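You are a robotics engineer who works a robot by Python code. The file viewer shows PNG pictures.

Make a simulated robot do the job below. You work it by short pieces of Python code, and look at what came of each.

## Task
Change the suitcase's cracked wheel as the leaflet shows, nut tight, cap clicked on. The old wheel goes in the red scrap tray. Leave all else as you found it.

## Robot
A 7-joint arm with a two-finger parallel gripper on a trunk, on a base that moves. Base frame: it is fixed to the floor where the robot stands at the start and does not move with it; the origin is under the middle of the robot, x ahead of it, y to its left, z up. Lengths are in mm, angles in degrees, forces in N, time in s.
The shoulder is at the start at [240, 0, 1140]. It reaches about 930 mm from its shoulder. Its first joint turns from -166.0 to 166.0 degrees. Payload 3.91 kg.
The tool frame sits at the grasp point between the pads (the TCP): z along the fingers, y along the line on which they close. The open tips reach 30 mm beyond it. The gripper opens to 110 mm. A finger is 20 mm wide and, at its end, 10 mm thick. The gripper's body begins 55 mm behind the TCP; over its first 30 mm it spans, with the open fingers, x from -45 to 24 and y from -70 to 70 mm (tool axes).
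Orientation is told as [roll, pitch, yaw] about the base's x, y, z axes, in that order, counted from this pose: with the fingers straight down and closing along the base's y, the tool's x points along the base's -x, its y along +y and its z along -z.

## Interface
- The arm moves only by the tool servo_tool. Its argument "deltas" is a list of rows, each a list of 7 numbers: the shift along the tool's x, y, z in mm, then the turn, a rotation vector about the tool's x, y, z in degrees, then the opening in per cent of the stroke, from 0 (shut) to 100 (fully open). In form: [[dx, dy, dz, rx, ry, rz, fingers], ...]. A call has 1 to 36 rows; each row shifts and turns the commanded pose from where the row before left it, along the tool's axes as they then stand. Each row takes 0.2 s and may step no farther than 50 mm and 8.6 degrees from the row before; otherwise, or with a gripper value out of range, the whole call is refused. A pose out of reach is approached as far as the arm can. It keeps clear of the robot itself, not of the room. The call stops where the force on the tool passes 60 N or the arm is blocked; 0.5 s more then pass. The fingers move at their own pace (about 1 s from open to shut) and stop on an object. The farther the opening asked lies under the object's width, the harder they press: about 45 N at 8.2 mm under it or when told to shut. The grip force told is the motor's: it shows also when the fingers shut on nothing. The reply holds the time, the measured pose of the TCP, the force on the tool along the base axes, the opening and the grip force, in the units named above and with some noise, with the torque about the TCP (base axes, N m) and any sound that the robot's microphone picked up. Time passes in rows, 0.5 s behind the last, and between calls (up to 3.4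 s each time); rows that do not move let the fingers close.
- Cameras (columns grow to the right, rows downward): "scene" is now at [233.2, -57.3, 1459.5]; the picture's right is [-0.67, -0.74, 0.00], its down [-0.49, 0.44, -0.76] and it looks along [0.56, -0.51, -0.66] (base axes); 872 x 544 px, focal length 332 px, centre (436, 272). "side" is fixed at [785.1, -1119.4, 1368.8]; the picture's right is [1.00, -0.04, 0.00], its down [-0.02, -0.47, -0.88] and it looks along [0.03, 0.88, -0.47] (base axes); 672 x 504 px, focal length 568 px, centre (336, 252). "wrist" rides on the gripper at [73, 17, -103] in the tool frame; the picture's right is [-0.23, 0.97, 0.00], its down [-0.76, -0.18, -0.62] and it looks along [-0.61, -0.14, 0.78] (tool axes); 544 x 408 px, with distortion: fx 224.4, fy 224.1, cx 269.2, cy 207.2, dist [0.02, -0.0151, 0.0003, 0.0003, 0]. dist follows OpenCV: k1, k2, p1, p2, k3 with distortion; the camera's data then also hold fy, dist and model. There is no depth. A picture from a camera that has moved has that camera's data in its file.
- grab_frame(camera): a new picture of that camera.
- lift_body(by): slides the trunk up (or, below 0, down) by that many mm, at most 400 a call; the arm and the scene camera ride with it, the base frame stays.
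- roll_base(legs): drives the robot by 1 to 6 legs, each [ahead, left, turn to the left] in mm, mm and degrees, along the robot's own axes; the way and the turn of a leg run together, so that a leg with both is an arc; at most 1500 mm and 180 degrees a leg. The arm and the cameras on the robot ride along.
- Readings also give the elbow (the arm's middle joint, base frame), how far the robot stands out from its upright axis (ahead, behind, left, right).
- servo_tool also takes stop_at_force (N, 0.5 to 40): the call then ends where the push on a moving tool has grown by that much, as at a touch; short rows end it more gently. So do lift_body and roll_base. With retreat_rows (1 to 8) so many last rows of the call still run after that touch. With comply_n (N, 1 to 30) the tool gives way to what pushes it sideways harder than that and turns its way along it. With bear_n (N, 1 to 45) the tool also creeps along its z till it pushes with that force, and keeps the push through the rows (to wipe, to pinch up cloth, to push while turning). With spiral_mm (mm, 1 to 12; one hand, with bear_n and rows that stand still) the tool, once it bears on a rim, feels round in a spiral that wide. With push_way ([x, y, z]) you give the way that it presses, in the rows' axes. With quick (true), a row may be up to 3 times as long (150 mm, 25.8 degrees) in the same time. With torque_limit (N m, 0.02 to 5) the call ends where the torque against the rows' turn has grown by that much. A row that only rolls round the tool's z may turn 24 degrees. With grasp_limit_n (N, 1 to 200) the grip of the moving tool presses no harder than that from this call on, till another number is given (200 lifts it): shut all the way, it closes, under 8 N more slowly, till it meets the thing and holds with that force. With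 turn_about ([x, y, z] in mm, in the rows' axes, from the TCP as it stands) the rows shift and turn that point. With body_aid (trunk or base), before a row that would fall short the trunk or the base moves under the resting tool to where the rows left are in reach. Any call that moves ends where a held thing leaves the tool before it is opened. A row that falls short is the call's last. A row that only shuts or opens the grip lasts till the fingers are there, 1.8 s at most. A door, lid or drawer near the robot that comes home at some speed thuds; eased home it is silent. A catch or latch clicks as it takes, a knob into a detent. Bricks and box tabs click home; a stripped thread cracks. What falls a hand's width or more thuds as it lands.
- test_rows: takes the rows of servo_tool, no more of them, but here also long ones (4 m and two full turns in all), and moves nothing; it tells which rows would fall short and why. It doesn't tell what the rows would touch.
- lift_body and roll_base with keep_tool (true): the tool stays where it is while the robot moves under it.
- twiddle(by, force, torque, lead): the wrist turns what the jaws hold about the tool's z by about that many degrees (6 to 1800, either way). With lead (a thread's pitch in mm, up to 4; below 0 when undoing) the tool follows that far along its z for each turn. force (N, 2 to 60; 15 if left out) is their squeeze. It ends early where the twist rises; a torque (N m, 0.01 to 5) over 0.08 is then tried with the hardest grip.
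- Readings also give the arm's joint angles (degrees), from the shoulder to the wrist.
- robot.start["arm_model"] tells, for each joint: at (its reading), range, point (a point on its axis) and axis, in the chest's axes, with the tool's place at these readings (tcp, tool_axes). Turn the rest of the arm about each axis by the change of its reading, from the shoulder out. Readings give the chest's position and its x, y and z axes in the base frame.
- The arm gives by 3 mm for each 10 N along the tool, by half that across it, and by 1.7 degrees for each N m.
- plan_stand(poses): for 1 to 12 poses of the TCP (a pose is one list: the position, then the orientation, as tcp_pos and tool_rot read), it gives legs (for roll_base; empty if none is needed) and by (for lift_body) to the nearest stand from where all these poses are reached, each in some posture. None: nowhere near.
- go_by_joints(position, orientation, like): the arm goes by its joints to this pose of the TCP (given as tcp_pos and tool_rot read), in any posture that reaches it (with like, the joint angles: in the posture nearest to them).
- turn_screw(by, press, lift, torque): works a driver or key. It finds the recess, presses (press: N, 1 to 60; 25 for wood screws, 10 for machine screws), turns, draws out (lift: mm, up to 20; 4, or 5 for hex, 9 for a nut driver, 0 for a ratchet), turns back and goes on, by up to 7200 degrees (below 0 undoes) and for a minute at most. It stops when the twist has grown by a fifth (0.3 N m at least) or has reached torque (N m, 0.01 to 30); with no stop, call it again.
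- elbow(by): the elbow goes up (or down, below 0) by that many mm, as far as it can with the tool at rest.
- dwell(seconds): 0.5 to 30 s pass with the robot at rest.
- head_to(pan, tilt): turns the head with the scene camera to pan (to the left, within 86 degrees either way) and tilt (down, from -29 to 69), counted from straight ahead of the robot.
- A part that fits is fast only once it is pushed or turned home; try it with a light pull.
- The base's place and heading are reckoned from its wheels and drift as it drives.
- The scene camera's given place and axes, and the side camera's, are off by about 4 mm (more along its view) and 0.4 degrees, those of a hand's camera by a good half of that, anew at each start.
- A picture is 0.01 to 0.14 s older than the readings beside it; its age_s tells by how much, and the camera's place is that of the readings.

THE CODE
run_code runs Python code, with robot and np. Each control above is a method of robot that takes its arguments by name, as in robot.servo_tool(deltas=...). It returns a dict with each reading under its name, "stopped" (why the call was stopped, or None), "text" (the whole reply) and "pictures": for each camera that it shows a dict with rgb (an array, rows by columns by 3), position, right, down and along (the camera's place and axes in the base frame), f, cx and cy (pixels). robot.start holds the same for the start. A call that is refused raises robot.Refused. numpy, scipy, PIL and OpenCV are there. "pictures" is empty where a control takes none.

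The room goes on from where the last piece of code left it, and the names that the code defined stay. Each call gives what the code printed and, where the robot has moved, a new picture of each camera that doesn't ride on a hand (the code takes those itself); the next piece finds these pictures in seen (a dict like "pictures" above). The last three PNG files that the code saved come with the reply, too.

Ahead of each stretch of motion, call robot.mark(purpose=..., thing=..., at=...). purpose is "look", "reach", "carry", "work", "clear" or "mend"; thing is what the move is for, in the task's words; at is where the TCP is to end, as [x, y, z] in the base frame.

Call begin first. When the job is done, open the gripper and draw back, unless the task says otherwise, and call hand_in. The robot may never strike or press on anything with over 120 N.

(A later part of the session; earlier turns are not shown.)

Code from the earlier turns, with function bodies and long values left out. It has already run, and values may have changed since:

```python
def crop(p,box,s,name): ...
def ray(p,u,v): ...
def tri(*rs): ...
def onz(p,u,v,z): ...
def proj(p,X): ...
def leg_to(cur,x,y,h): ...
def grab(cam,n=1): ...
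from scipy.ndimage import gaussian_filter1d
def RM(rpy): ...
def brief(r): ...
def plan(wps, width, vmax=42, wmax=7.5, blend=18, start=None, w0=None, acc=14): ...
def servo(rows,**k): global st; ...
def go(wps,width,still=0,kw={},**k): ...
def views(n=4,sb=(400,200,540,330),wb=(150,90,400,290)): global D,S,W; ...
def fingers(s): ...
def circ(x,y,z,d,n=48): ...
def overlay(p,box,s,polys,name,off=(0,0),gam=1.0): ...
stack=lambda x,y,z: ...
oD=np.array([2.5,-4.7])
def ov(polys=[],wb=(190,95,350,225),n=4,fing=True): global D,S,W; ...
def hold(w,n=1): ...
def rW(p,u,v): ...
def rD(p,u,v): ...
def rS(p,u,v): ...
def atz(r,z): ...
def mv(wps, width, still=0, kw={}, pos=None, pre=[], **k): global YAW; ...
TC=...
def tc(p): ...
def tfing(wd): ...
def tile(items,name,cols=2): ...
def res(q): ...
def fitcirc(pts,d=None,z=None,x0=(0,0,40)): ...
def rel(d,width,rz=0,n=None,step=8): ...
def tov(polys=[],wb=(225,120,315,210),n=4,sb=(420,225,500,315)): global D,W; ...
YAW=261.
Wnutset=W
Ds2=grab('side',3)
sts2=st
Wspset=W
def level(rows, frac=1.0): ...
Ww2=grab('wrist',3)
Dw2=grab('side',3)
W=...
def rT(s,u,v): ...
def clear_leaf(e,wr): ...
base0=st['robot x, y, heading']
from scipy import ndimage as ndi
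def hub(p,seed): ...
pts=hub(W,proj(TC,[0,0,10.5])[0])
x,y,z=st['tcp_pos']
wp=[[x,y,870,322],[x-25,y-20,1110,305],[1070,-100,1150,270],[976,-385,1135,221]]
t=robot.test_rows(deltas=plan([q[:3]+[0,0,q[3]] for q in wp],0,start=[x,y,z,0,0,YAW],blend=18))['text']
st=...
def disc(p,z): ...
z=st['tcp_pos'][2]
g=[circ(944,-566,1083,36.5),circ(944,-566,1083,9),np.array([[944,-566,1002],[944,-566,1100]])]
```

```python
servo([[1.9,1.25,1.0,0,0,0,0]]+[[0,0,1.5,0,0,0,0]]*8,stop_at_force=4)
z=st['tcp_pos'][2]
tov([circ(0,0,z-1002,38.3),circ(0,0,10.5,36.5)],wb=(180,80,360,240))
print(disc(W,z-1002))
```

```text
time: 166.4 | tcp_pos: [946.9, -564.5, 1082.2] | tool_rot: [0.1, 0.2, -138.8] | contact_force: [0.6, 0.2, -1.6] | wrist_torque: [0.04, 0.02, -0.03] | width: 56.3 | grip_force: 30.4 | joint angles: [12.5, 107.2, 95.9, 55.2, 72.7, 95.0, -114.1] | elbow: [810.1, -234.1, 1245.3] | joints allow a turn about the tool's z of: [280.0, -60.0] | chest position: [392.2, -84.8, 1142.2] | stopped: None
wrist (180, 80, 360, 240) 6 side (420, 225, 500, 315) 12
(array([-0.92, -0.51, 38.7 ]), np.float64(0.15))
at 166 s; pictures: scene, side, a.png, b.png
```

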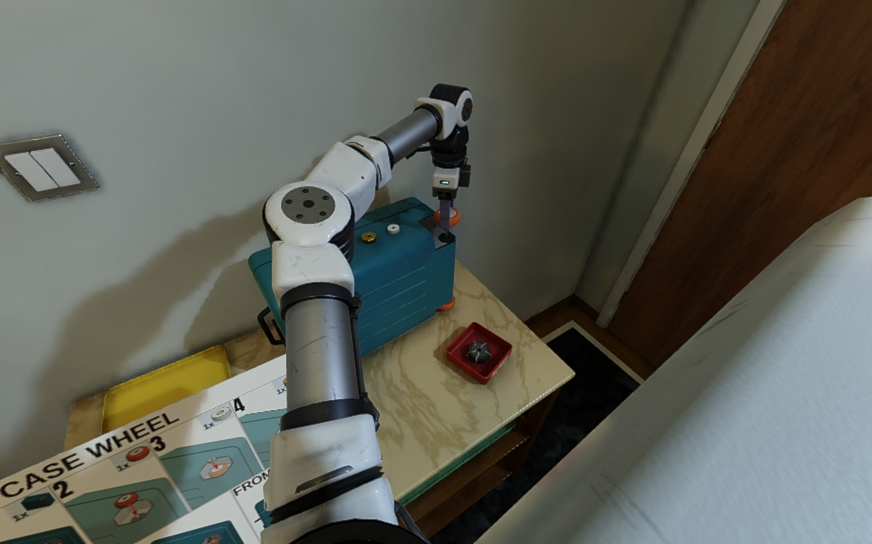

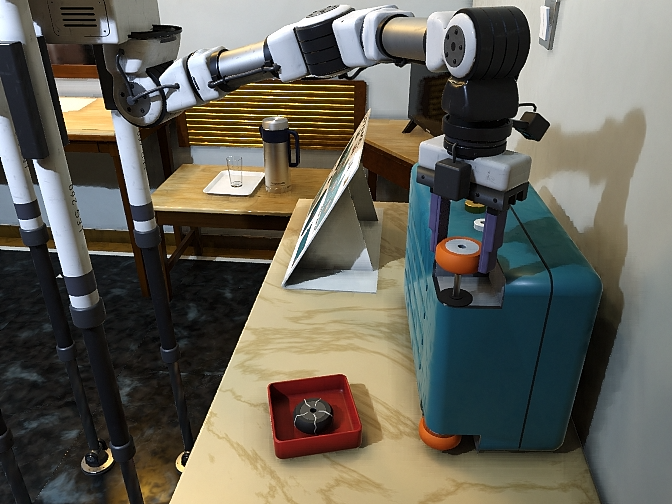

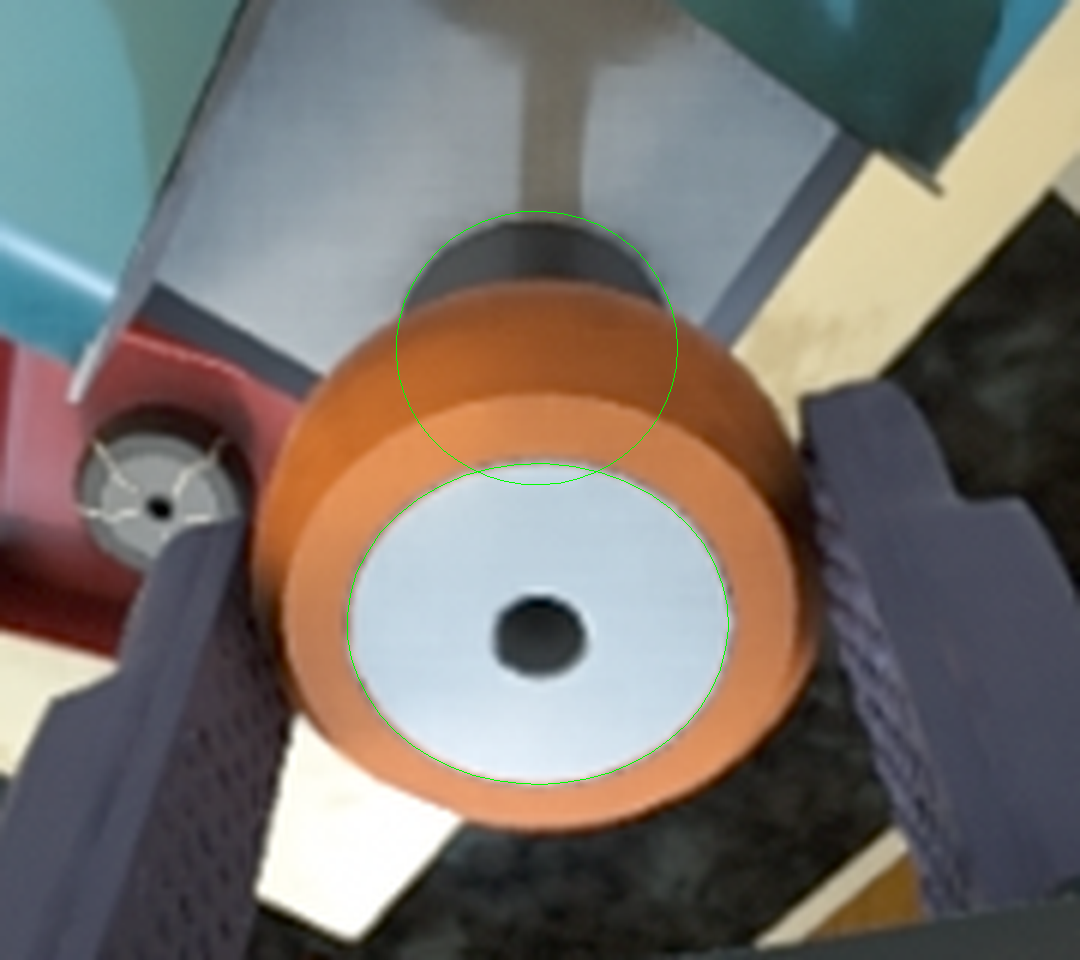

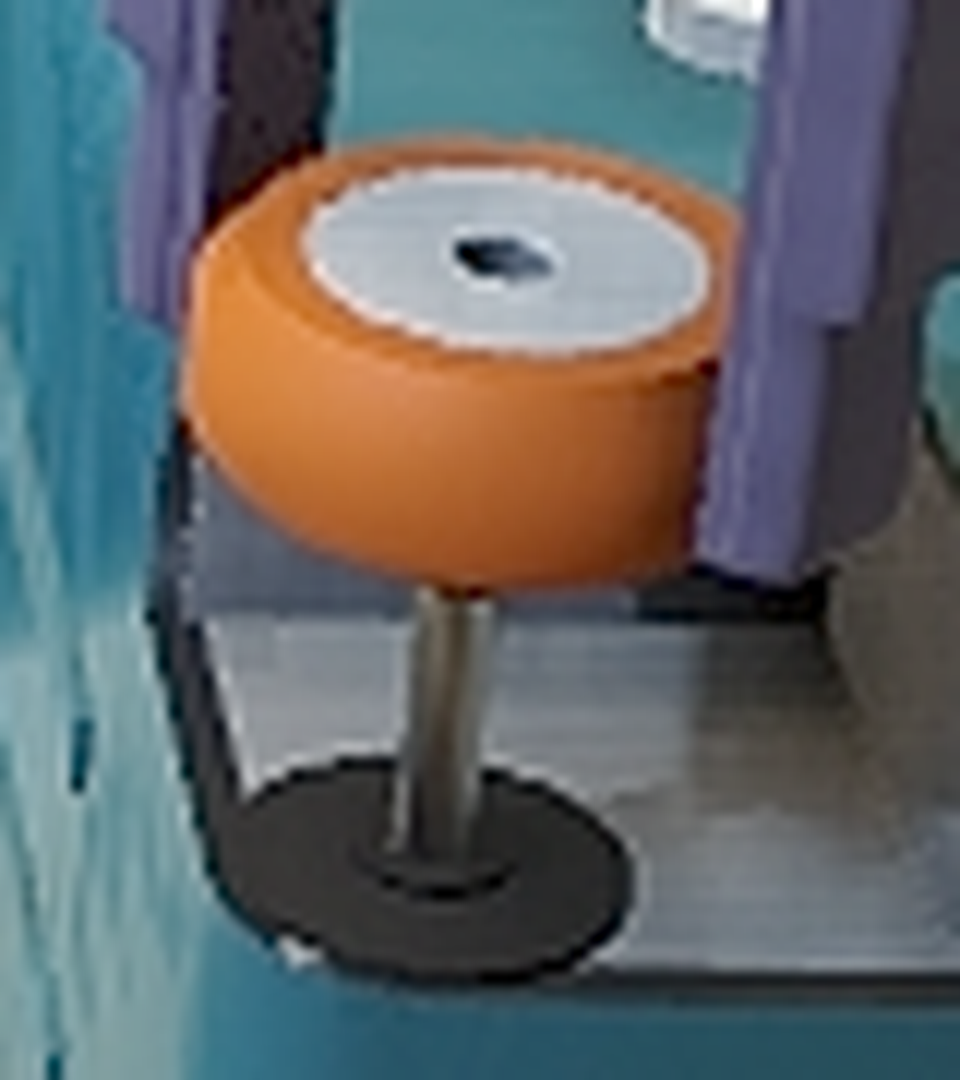

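```python
servo([[-.2,-.1,4.5,0,0,0,0]]+[[0,0,4.5,0,0,0,0]]*7+[[0,0,3,0,0,0,0]]+[[0,0,1.5,0,0,0,0]]*7,stop_at_force=6)
z=st['tcp_pos'][2]
tov([circ(0,0,10.5,36.5),circ(0,0,z-1055,7)],wb=(180,80,360,240),sb=(410,215,510,315))
```

```text
time: 170.0 | tcp_pos: [947.6, -566.3, 1038.8] | tool_rot: [0.1, 0.2, -138.8] | contact_force: [0.7, 0.7, -0.2] | wrist_torque: [0.0, 0.02, -0.03] | width: 56.3 | grip_force: 30.4 | joint angles: [11.3, 104.2, 97.4, 58.5, 74.3, 91.2, -115.7] | elbow: [818.5, -228.2, 1225.9] | joints allow a turn about the tool's z of: [280.0, -60.0] | chest position: [392.1, -84.7, 1142.2] | stopped in row 15: the force on the tool changed by as much as was asked; the commanded pose now lies on the row's line, as far along as the tool got | stopped: stopped in row 15: the force on the tool changed by as much as was asked; the commanded pose now lies on the row's line, as far along as the tool got
wrist (180, 80, 360, 240) 6 side (410, 215, 510, 315) 12
at 170 s; pictures: scene, side, a.png, b.png
```

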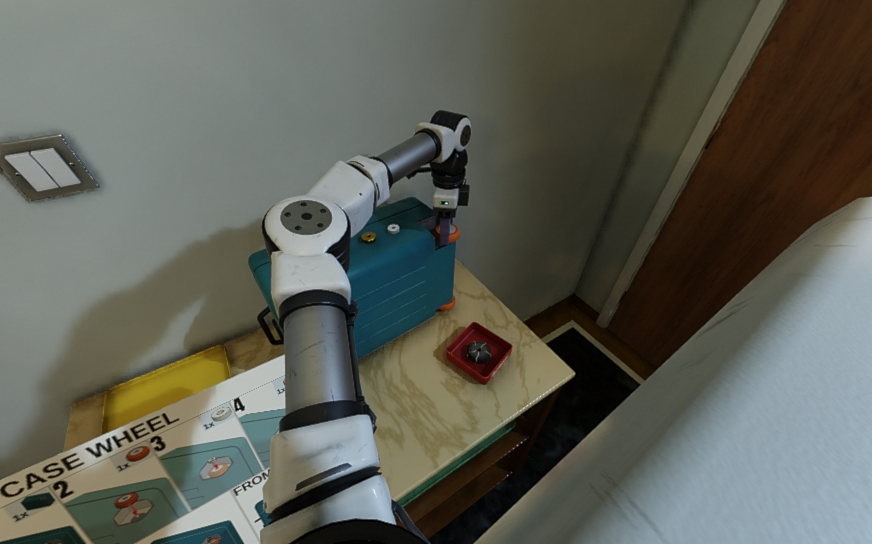

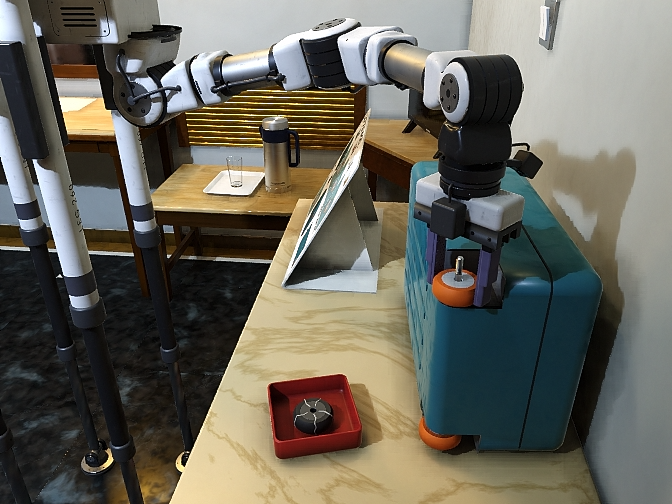

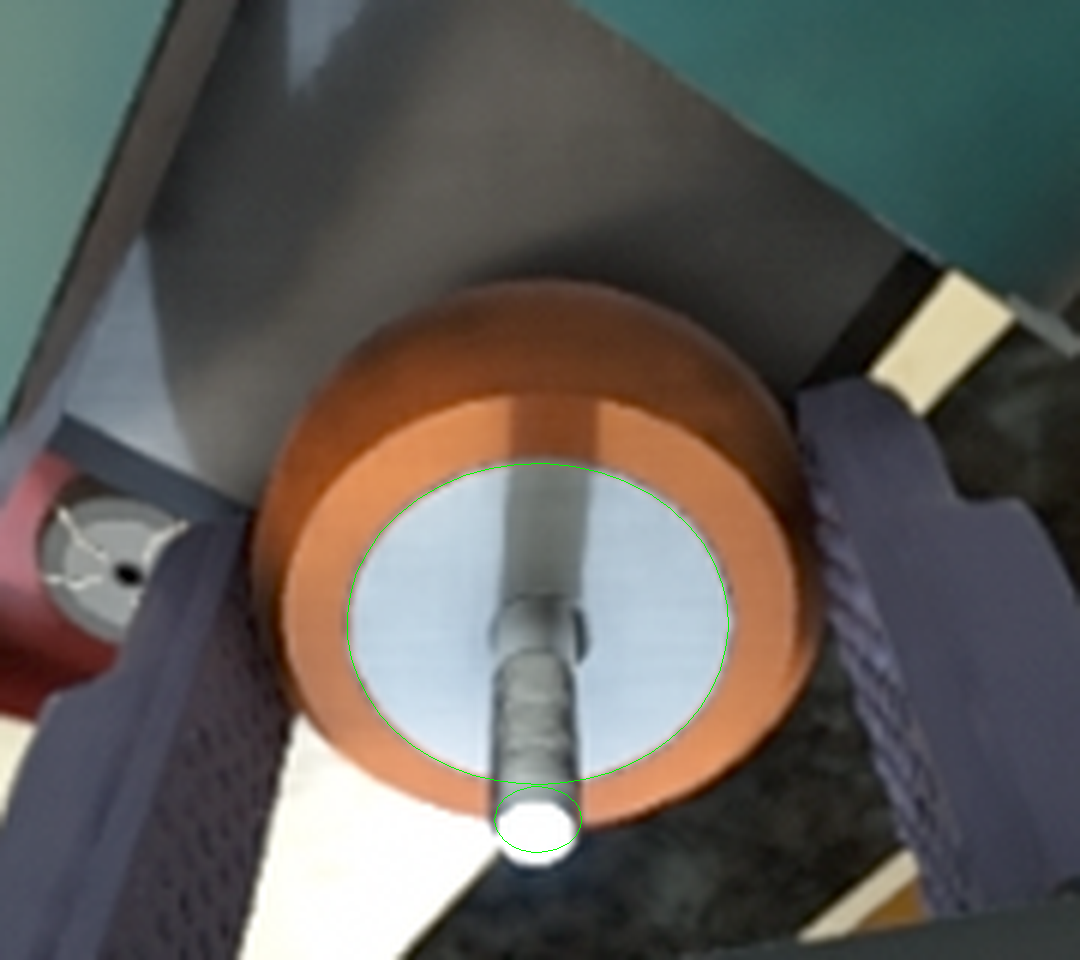

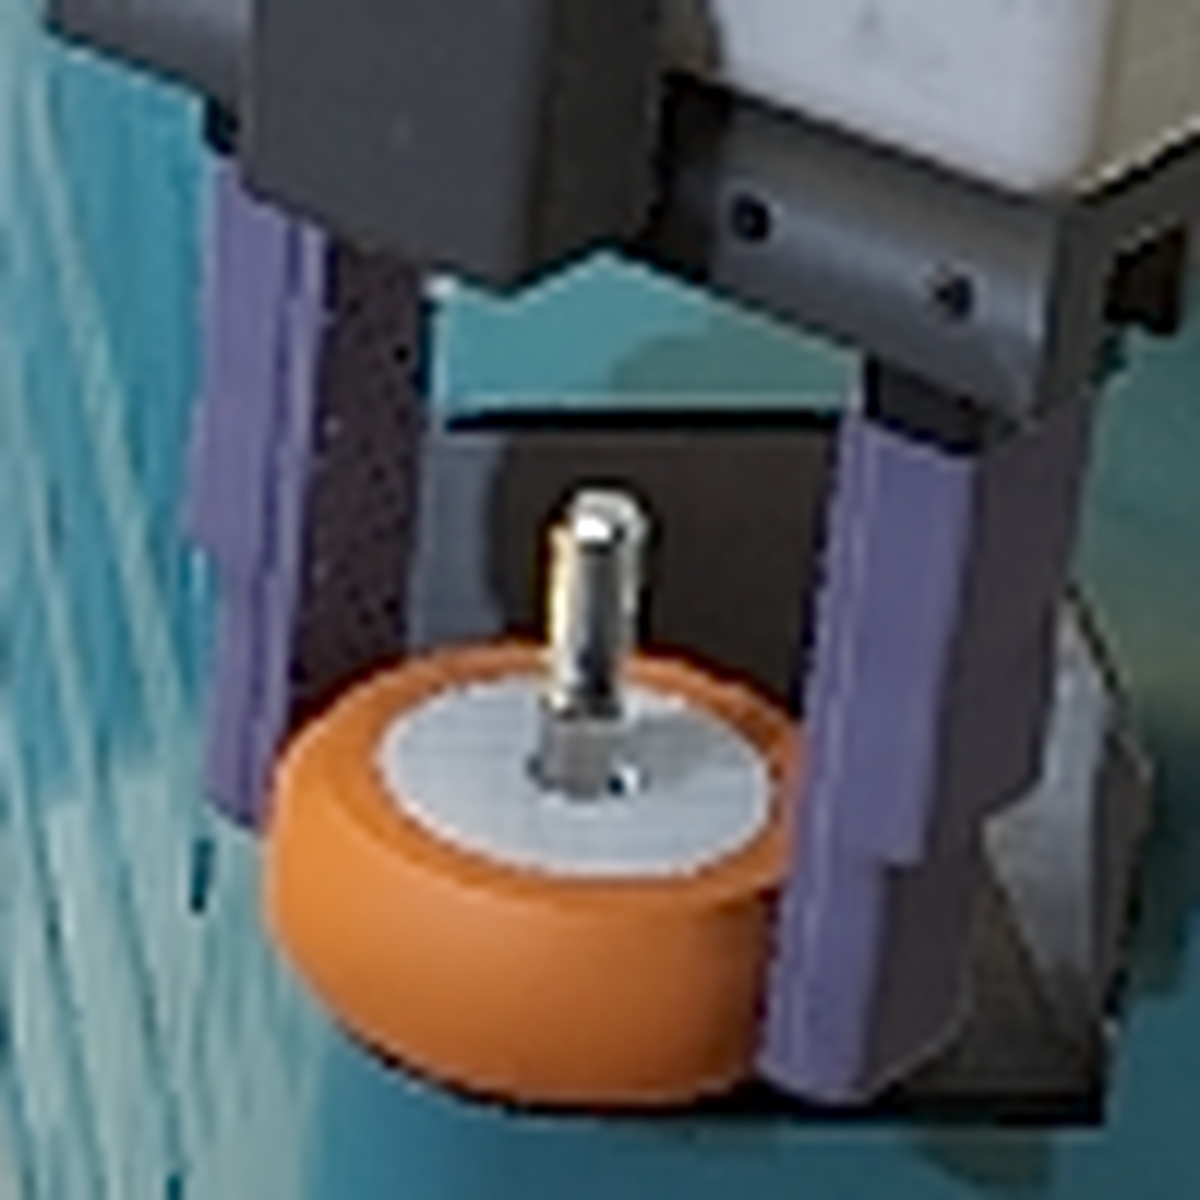

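```python
x,y,z=st['tcp_pos']
robot.mark(purpose='clear',thing='new wheel',at=[x,y,z])
servo(hold(68,2))
robot.mark(purpose='reach',thing='spacer',at=[1004.5,-460,1071.3])
rows=plan([[x,y,1104,0,0,221],[1004.5,-460,1102,0,0,251],[1004.5,-460,1079,0,0,251]],42,start=[x,y,z,0,0,YAW],blend=8,acc=10)
for q in rows[:3]: q[6]=68/1.1
print(np.round(rows,1)[:5])
servo(rows);YAW=251.
def ring(p,z,r0,r1,angs,ch=0,sign=-1,c=(0,0)):
    g=p['rgb'].astype(float);g=g[:,:,ch] if isinstance(ch,int) else g@np.array(ch,float);pts=[]
    for a in np.radians(angs):
        t=np.arange(r0,r1,.05);uv=proj(TC,np.stack([c[0]+t*np.cos(a),c[1]+t*np.sin(a),z+0*t],1))
        val=ndi.map_coordinates(g,[uv[:,1]-.5,uv[:,0]-.5],order=1);pts.append(uv[np.argmax(sign*gaussian_filter1d(val,8,order=1))])
    return fitcirc(pts,z=z,x0=(c[0],c[1],r0+r1))
z=st['tcp_pos'][2];zt=23.5+z-1071.3
tov([circ(0,0,zt,25),circ(0,0,zt,9)],sb=(445,175,525,265))
print(zt,ring(W,zt,1.5,8,np.arange(0,360,12),sign=1),ring(Wspset,23.5,1.5,8,np.arange(0,360,12),sign=1))
```

```text
time: 170.9 | tcp_pos: [947.9, -565.8, 1037.5] | tool_rot: [0.1, 0.2, -138.8] | contact_force: [-0.8, 0.5, -0.4] | mean force: [-0.47, 0.59, -0.05] | wrist_torque: [0.0, 0.01, 0.0] | width: 67.5 | grip_force: 0.1 | joint angles: [11.5, 104.2, 97.4, 58.1, 74.3, 91.3, -115.5] | elbow: [817.3, -225.7, 1224.9] | joints allow a turn about the tool's z of: [280.0, -60.0] | chest position: [392.1, -84.7, 1142.2] | stopped: None
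[[  0.    0.   -5.1   0.    0.    0.   61.8]
 [  0.    0.  -13.7   0.    0.    0.   61.8]
 [  0.    0.  -22.2   0.    0.    0.   61.8]
 [  8.4  -3.2 -23.8   0.    0.   -2.2  38.2]
 [ 24.4  -8.2   0.3   0.    0.   -6.4  38.2]]
time: 173.5 | tcp_pos: [1005.0, -457.9, 1076.9] | tool_rot: [0.2, 0.1, -108.7] | contact_force: [0.7, -0.3, -0.4] | wrist_torque: [-0.01, 0.02, -0.01] | width: 42.5 | grip_force: 0.1 | joint angles: [-3.2, 109.2, 96.5, 65.3, 70.1, 92.2, -138.1] | elbow: [833.3, -140.0, 1256.4] | joints allow a turn about the tool's z of: [310.0, -40.0] | chest position: [392.1, -84.5, 1142.3] | stopped: None
wrist (225, 120, 315, 210) 12 side (445, 175, 525, 265) 12
29.100000000000136 (array([-0.35, -1.85,  9.3 ]), np.float64(0.1)) (array([-0.56, -0.11,  9.08]), np.float64(0.17))
at 173 s; pictures: scene, side, a.png, b.png
```

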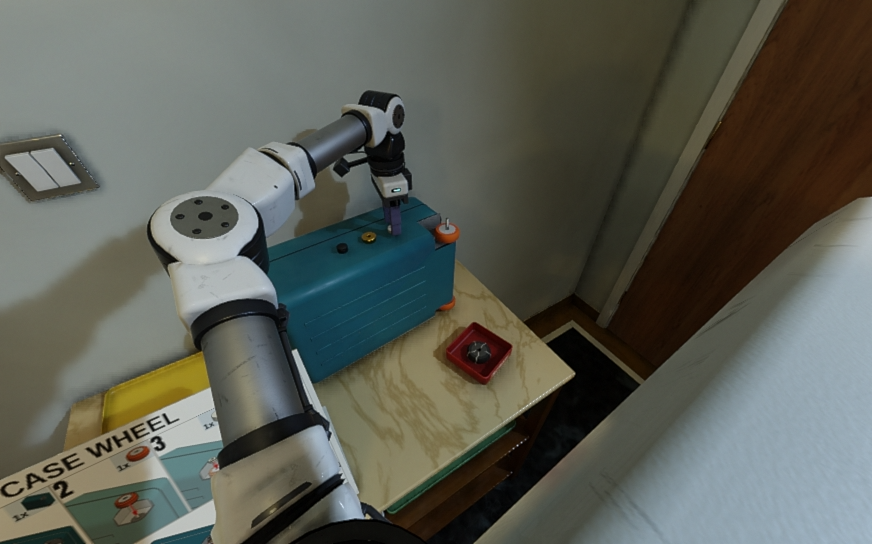

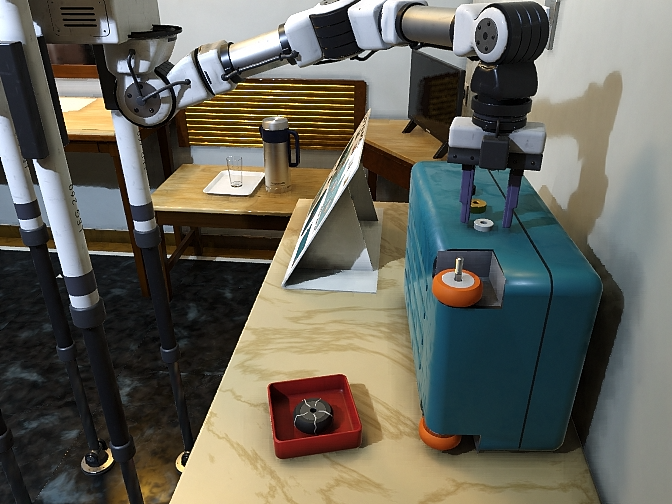

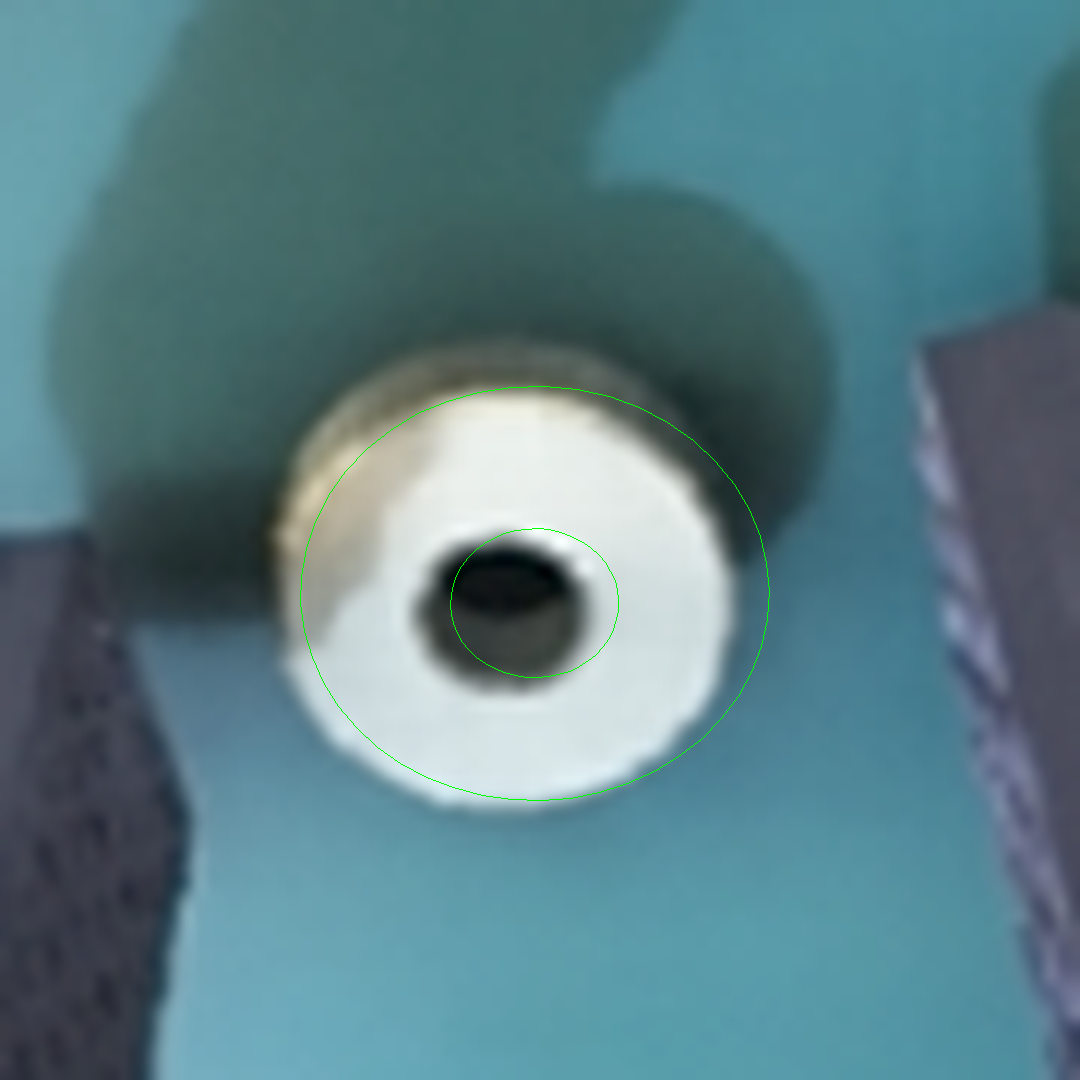

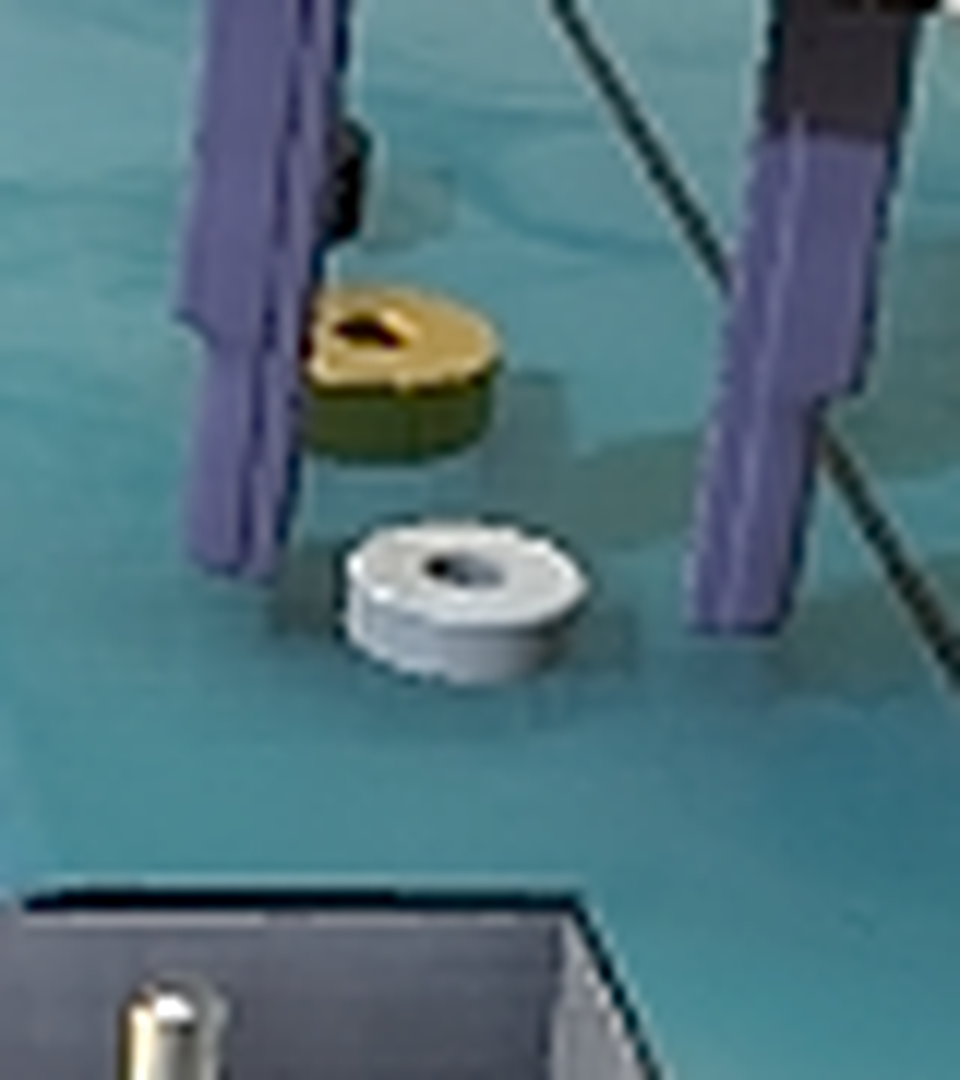

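```python
servo(rel([0,-1.75,5.5],32,n=2)+hold(0,4),grasp_limit_n=22)
Wsg=grab('wrist',3);hole=ring(Wsg,23.5,1.5,8,np.arange(0,360,12),sign=1);print('hole',hole)
if 20<st['width']<26 and np.linalg.norm(hole[0][:2])<2:
    robot.mark(purpose='carry',thing='spacer',at=[946.5,-566,1059])
    x,y,z=st['tcp_pos']
    mv([[x,y,1106],[946.5,-566,1110],[946.5,-566,1092]],0,blend=6,acc=10)
z=st['tcp_pos'][2]
tov([circ(0,0,23.5,25),circ(0,0,23.5,9),circ(0,0,z-1027.7,36.5)],wb=(215,95,325,205))
print('hub',ring(W,z-1027.7,14,23,np.arange(-70,100,6),ch=[-1,0,1]))
print('ref',sts2['tcp_pos'])
g=[np.array([[944,-566,1002],[944,-566,1100]])]
def dd(D): return {**D,'cx':336+oD[0],'cy':252+oD[1]}
tile([(dd(Ds2),(430,235,490,295),10,g),(dd(D),(430,235,490,295),10,g)],'b.png',2)
```

```text
time: 175.4 | tcp_pos: [1002.7, -458.0, 1073.0] | tool_rot: [0.2, 0.1, -108.7] | contact_force: [0.4, -0.5, 0.0] | mean force: [0.03, 0.27, -0.19] | wrist_torque: [0.0, 0.0, -0.01] | width: 22.5 | grip_force: 20.4 | joint angles: [-3.6, 109.0, 96.6, 66.4, 70.2, 91.6, -138.6] | elbow: [834.2, -136.9, 1254.8] | joints allow a turn about the tool's z of: [310.0, -40.0] | chest position: [392.1, -84.7, 1142.2] | stopped: None
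hole (array([0.57, 0.05, 9.2 ]), np.float64(0.21))
time: 177.7 | tcp_pos: [947.2, -566.1, 1091.7] | tool_rot: [0.2, 0.1, -108.7] | contact_force: [-0.9, 0.1, 0.2] | wrist_torque: [0.0, 0.02, -0.01] | width: 22.5 | grip_force: 20.0 | joint angles: [13.1, 109.1, 98.2, 54.1, 70.0, 94.7, -143.4] | elbow: [802.7, -232.2, 1254.4] | joints allow a turn about the tool's z of: [310.0, -30.0] | chest position: [392.1, -84.7, 1142.3] | stopped: None
wrist (215, 95, 325, 205) 10 side (420, 225, 500, 315) 12
hub (array([-0.31, -1.31, 37.35]), np.float64(0.05))
ref [943.4, -567.5, 1087.4]
at 178 s; pictures: scene, side, a.png, t.png, b.png
```

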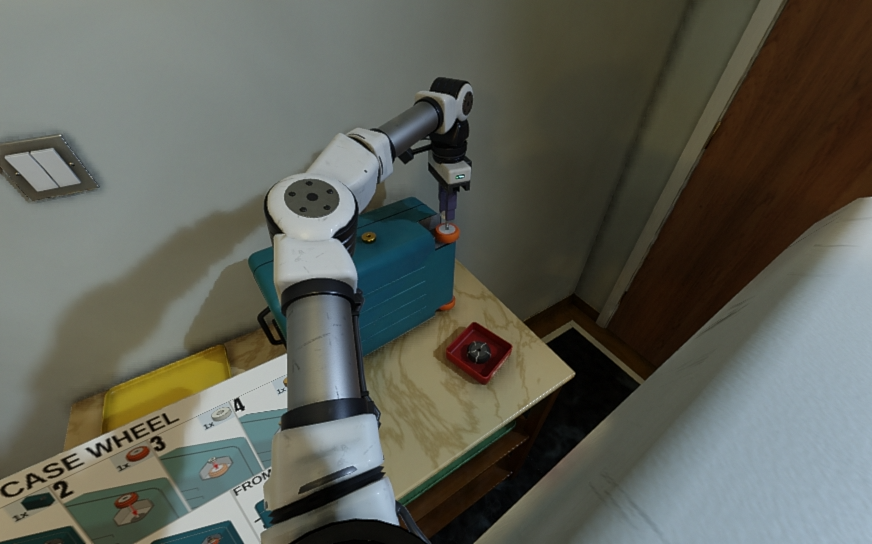

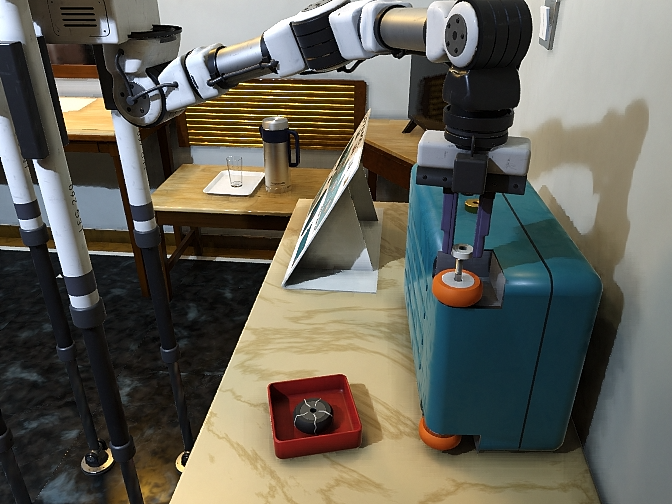

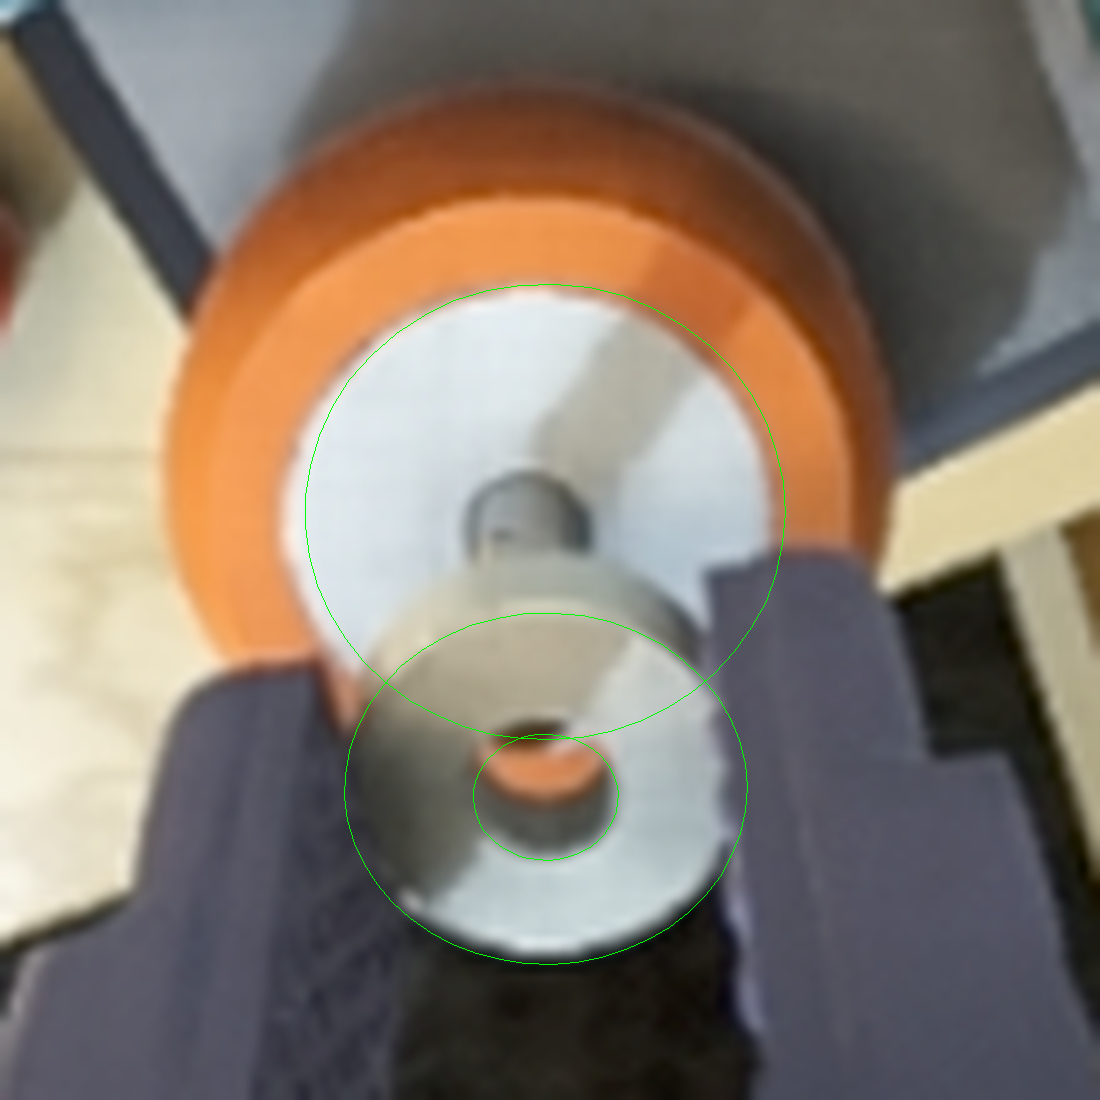

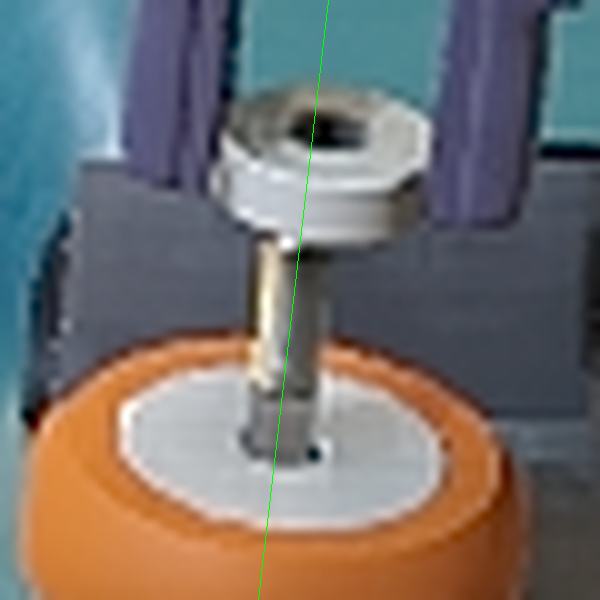

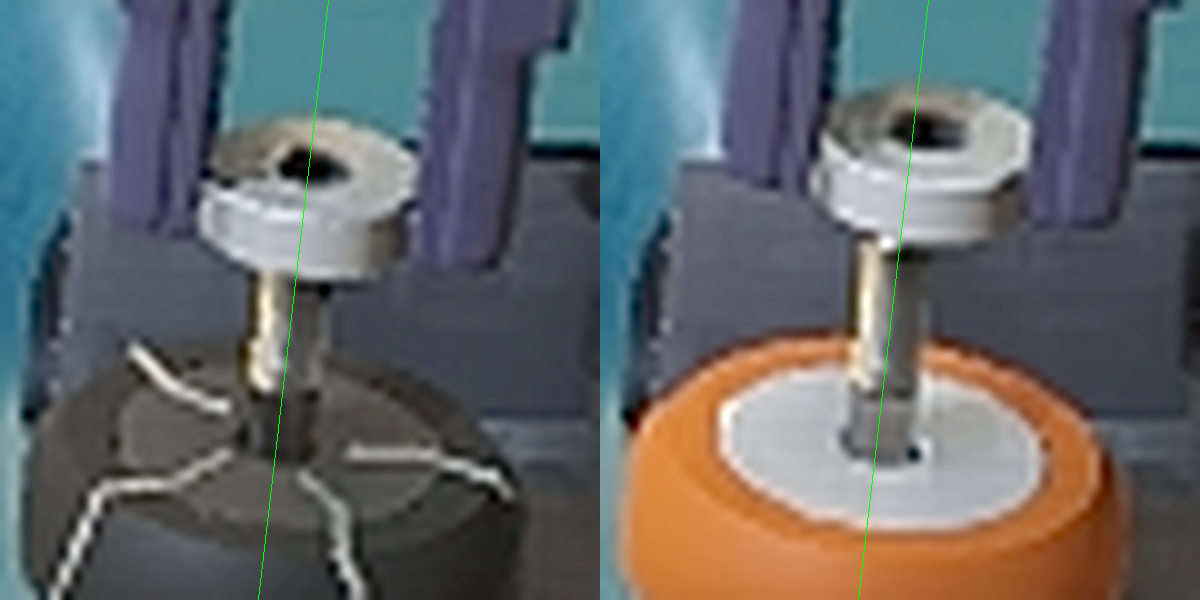

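```python
servo([[-.5,-1.35,1.0,0,0,0,0]]+[[0,0,1.5,0,0,0,0]]*6+[[0,0,3.5,0,0,0,0]]*5+[[0,0,1.2,0,0,0,0]]*8,stop_at_force=3.5)
z=st['tcp_pos'][2]
tov([circ(0,0,24.3,25),circ(0,0,z-1055,7)])
```

```text
time: 182.1 | tcp_pos: [946.1, -567.6, 1058.4] | tool_rot: [0.2, 0.1, -108.7] | contact_force: [0.7, 0.6, 0.7] | wrist_torque: [-0.04, -0.04, -0.01] | width: 22.4 | grip_force: 19.7 | joint angles: [12.0, 107.0, 99.2, 57.5, 71.0, 91.6, -145.0] | elbow: [810.8, -232.9, 1243.5] | joints allow a turn about the tool's z of: [310.0, -30.0] | chest position: [392.1, -84.7, 1142.2] | stopped in row 20: the force on the tool changed by as much as was asked; the commanded pose now lies on the row's line, as far along as the tool got | stopped: stopped in row 20: the force on the tool changed by as much as was asked; the commanded pose now lies on the row's line, as far along as the tool got
wrist (225, 120, 315, 210) 12 side (420, 225, 500, 315) 12
at 182 s; pictures: scene, side, a.png, b.png
```

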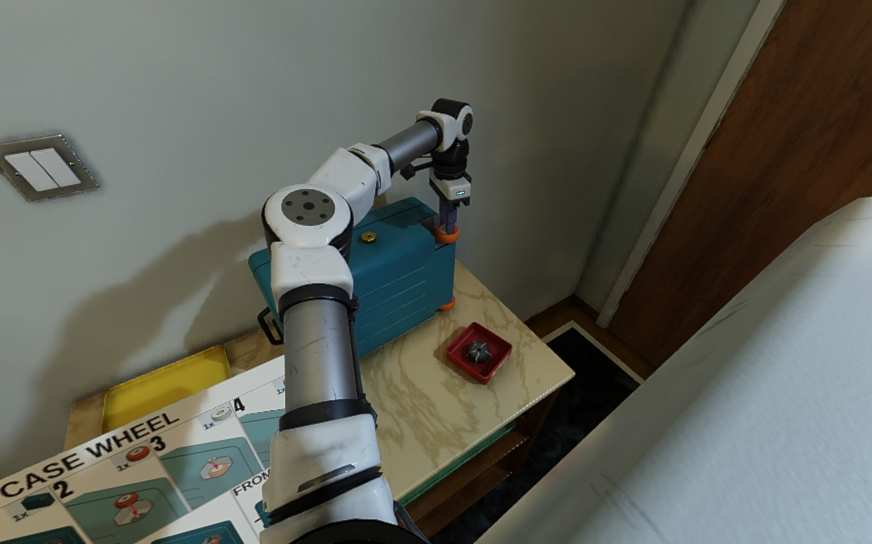

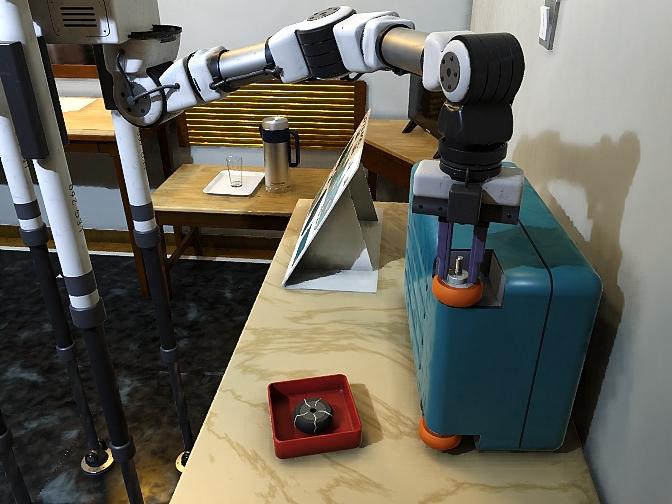

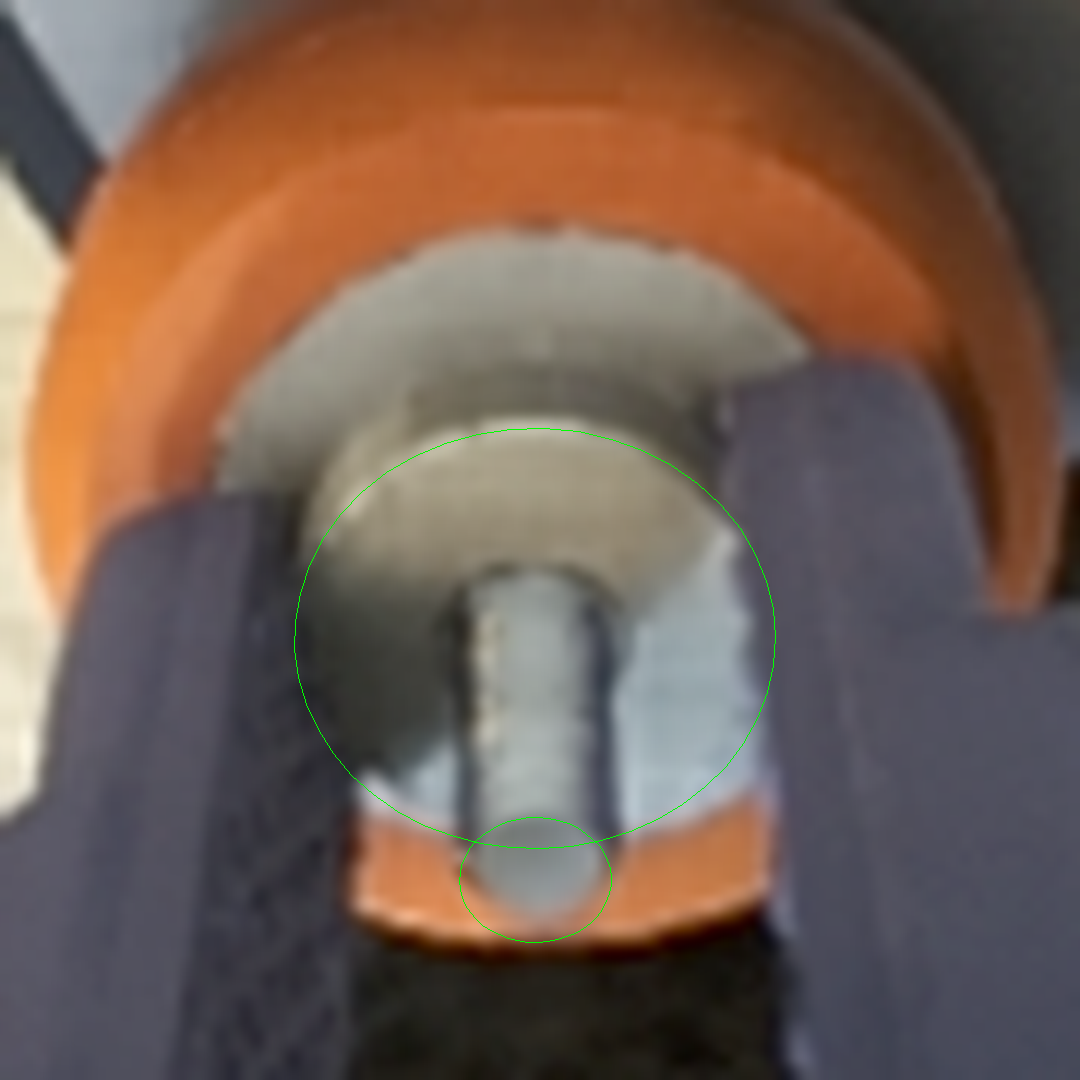

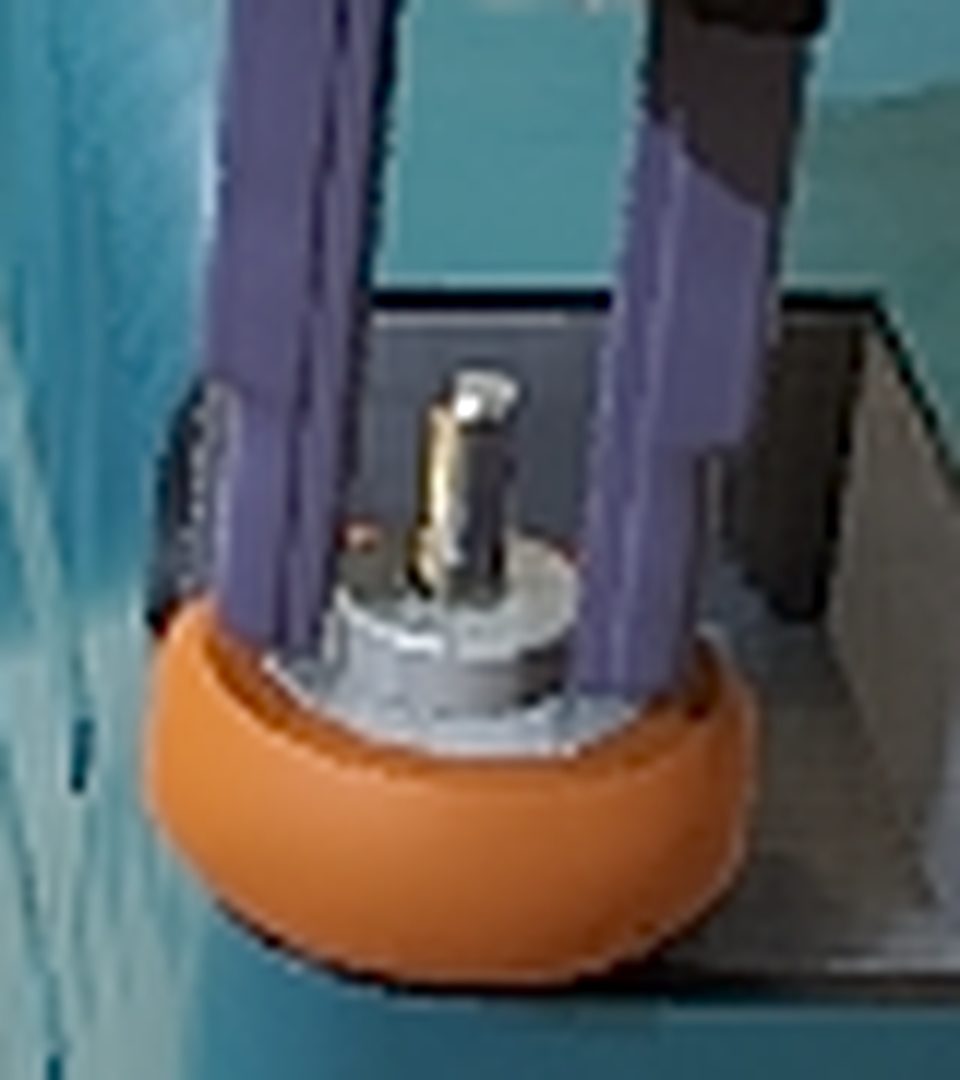

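```python
x,y,z=st['tcp_pos']
robot.mark(purpose='clear',thing='spacer',at=[x,y,z])
servo(hold(40,2))
robot.mark(purpose='reach',thing='nut',at=[1007,-400,1072.5])
mv([[x,y,1103],[1007,-400,1103,261],[1007,-400,1079]],44,blend=7,acc=10)
z=st['tcp_pos'][2];zt=22+z-1072.6
tov([circ(0,0,zt,30),circ(0,0,zt,9)],sb=(435,160,515,250))
print(zt,ring(W,zt,1.5,8,np.arange(0,360,12),sign=1),ring(Wnutset,22,1.5,8,np.arange(0,360,12),sign=1))
```

```text
time: 183.0 | tcp_pos: [946.1, -567.6, 1058.3] | tool_rot: [0.2, 0.1, -108.7] | contact_force: [-0.3, 0.2, -0.1] | mean force: [-0.2, 0.05, 0.05] | wrist_torque: [-0.02, -0.02, -0.01] | width: 39.6 | grip_force: 0.1 | joint angles: [12.0, 107.0, 99.2, 57.5, 71.0, 91.6, -145.0] | elbow: [810.8, -232.9, 1243.5] | joints allow a turn about the tool's z of: [310.0, -30.0] | chest position: [392.1, -84.7, 1142.2] | stopped: None
time: 185.4 | tcp_pos: [1004.9, -397.0, 1078.8] | tool_rot: [0.0, 0.3, -99.0] | contact_force: [-0.4, -0.1, 0.0] | wrist_torque: [0.02, 0.02, 0.0] | width: 43.6 | grip_force: 0.0 | joint angles: [-13.3, 111.5, 95.8, 75.3, 67.9, 90.2, -147.3] | elbow: [828.8, -85.5, 1269.8] | joints allow a turn about the tool's z of: [320.0, -30.0] | chest position: [392.1, -84.6, 1142.2] | stopped: None
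wrist (225, 120, 315, 210) 12 side (435, 160, 515, 250) 12
28.200000000000045 (array([-0.41,  1.71,  8.45]), np.float64(0.13)) (array([ 0.17, -0.13,  8.59]), np.float64(0.2))
at 185 s; pictures: scene, side, a.png, b.png
```

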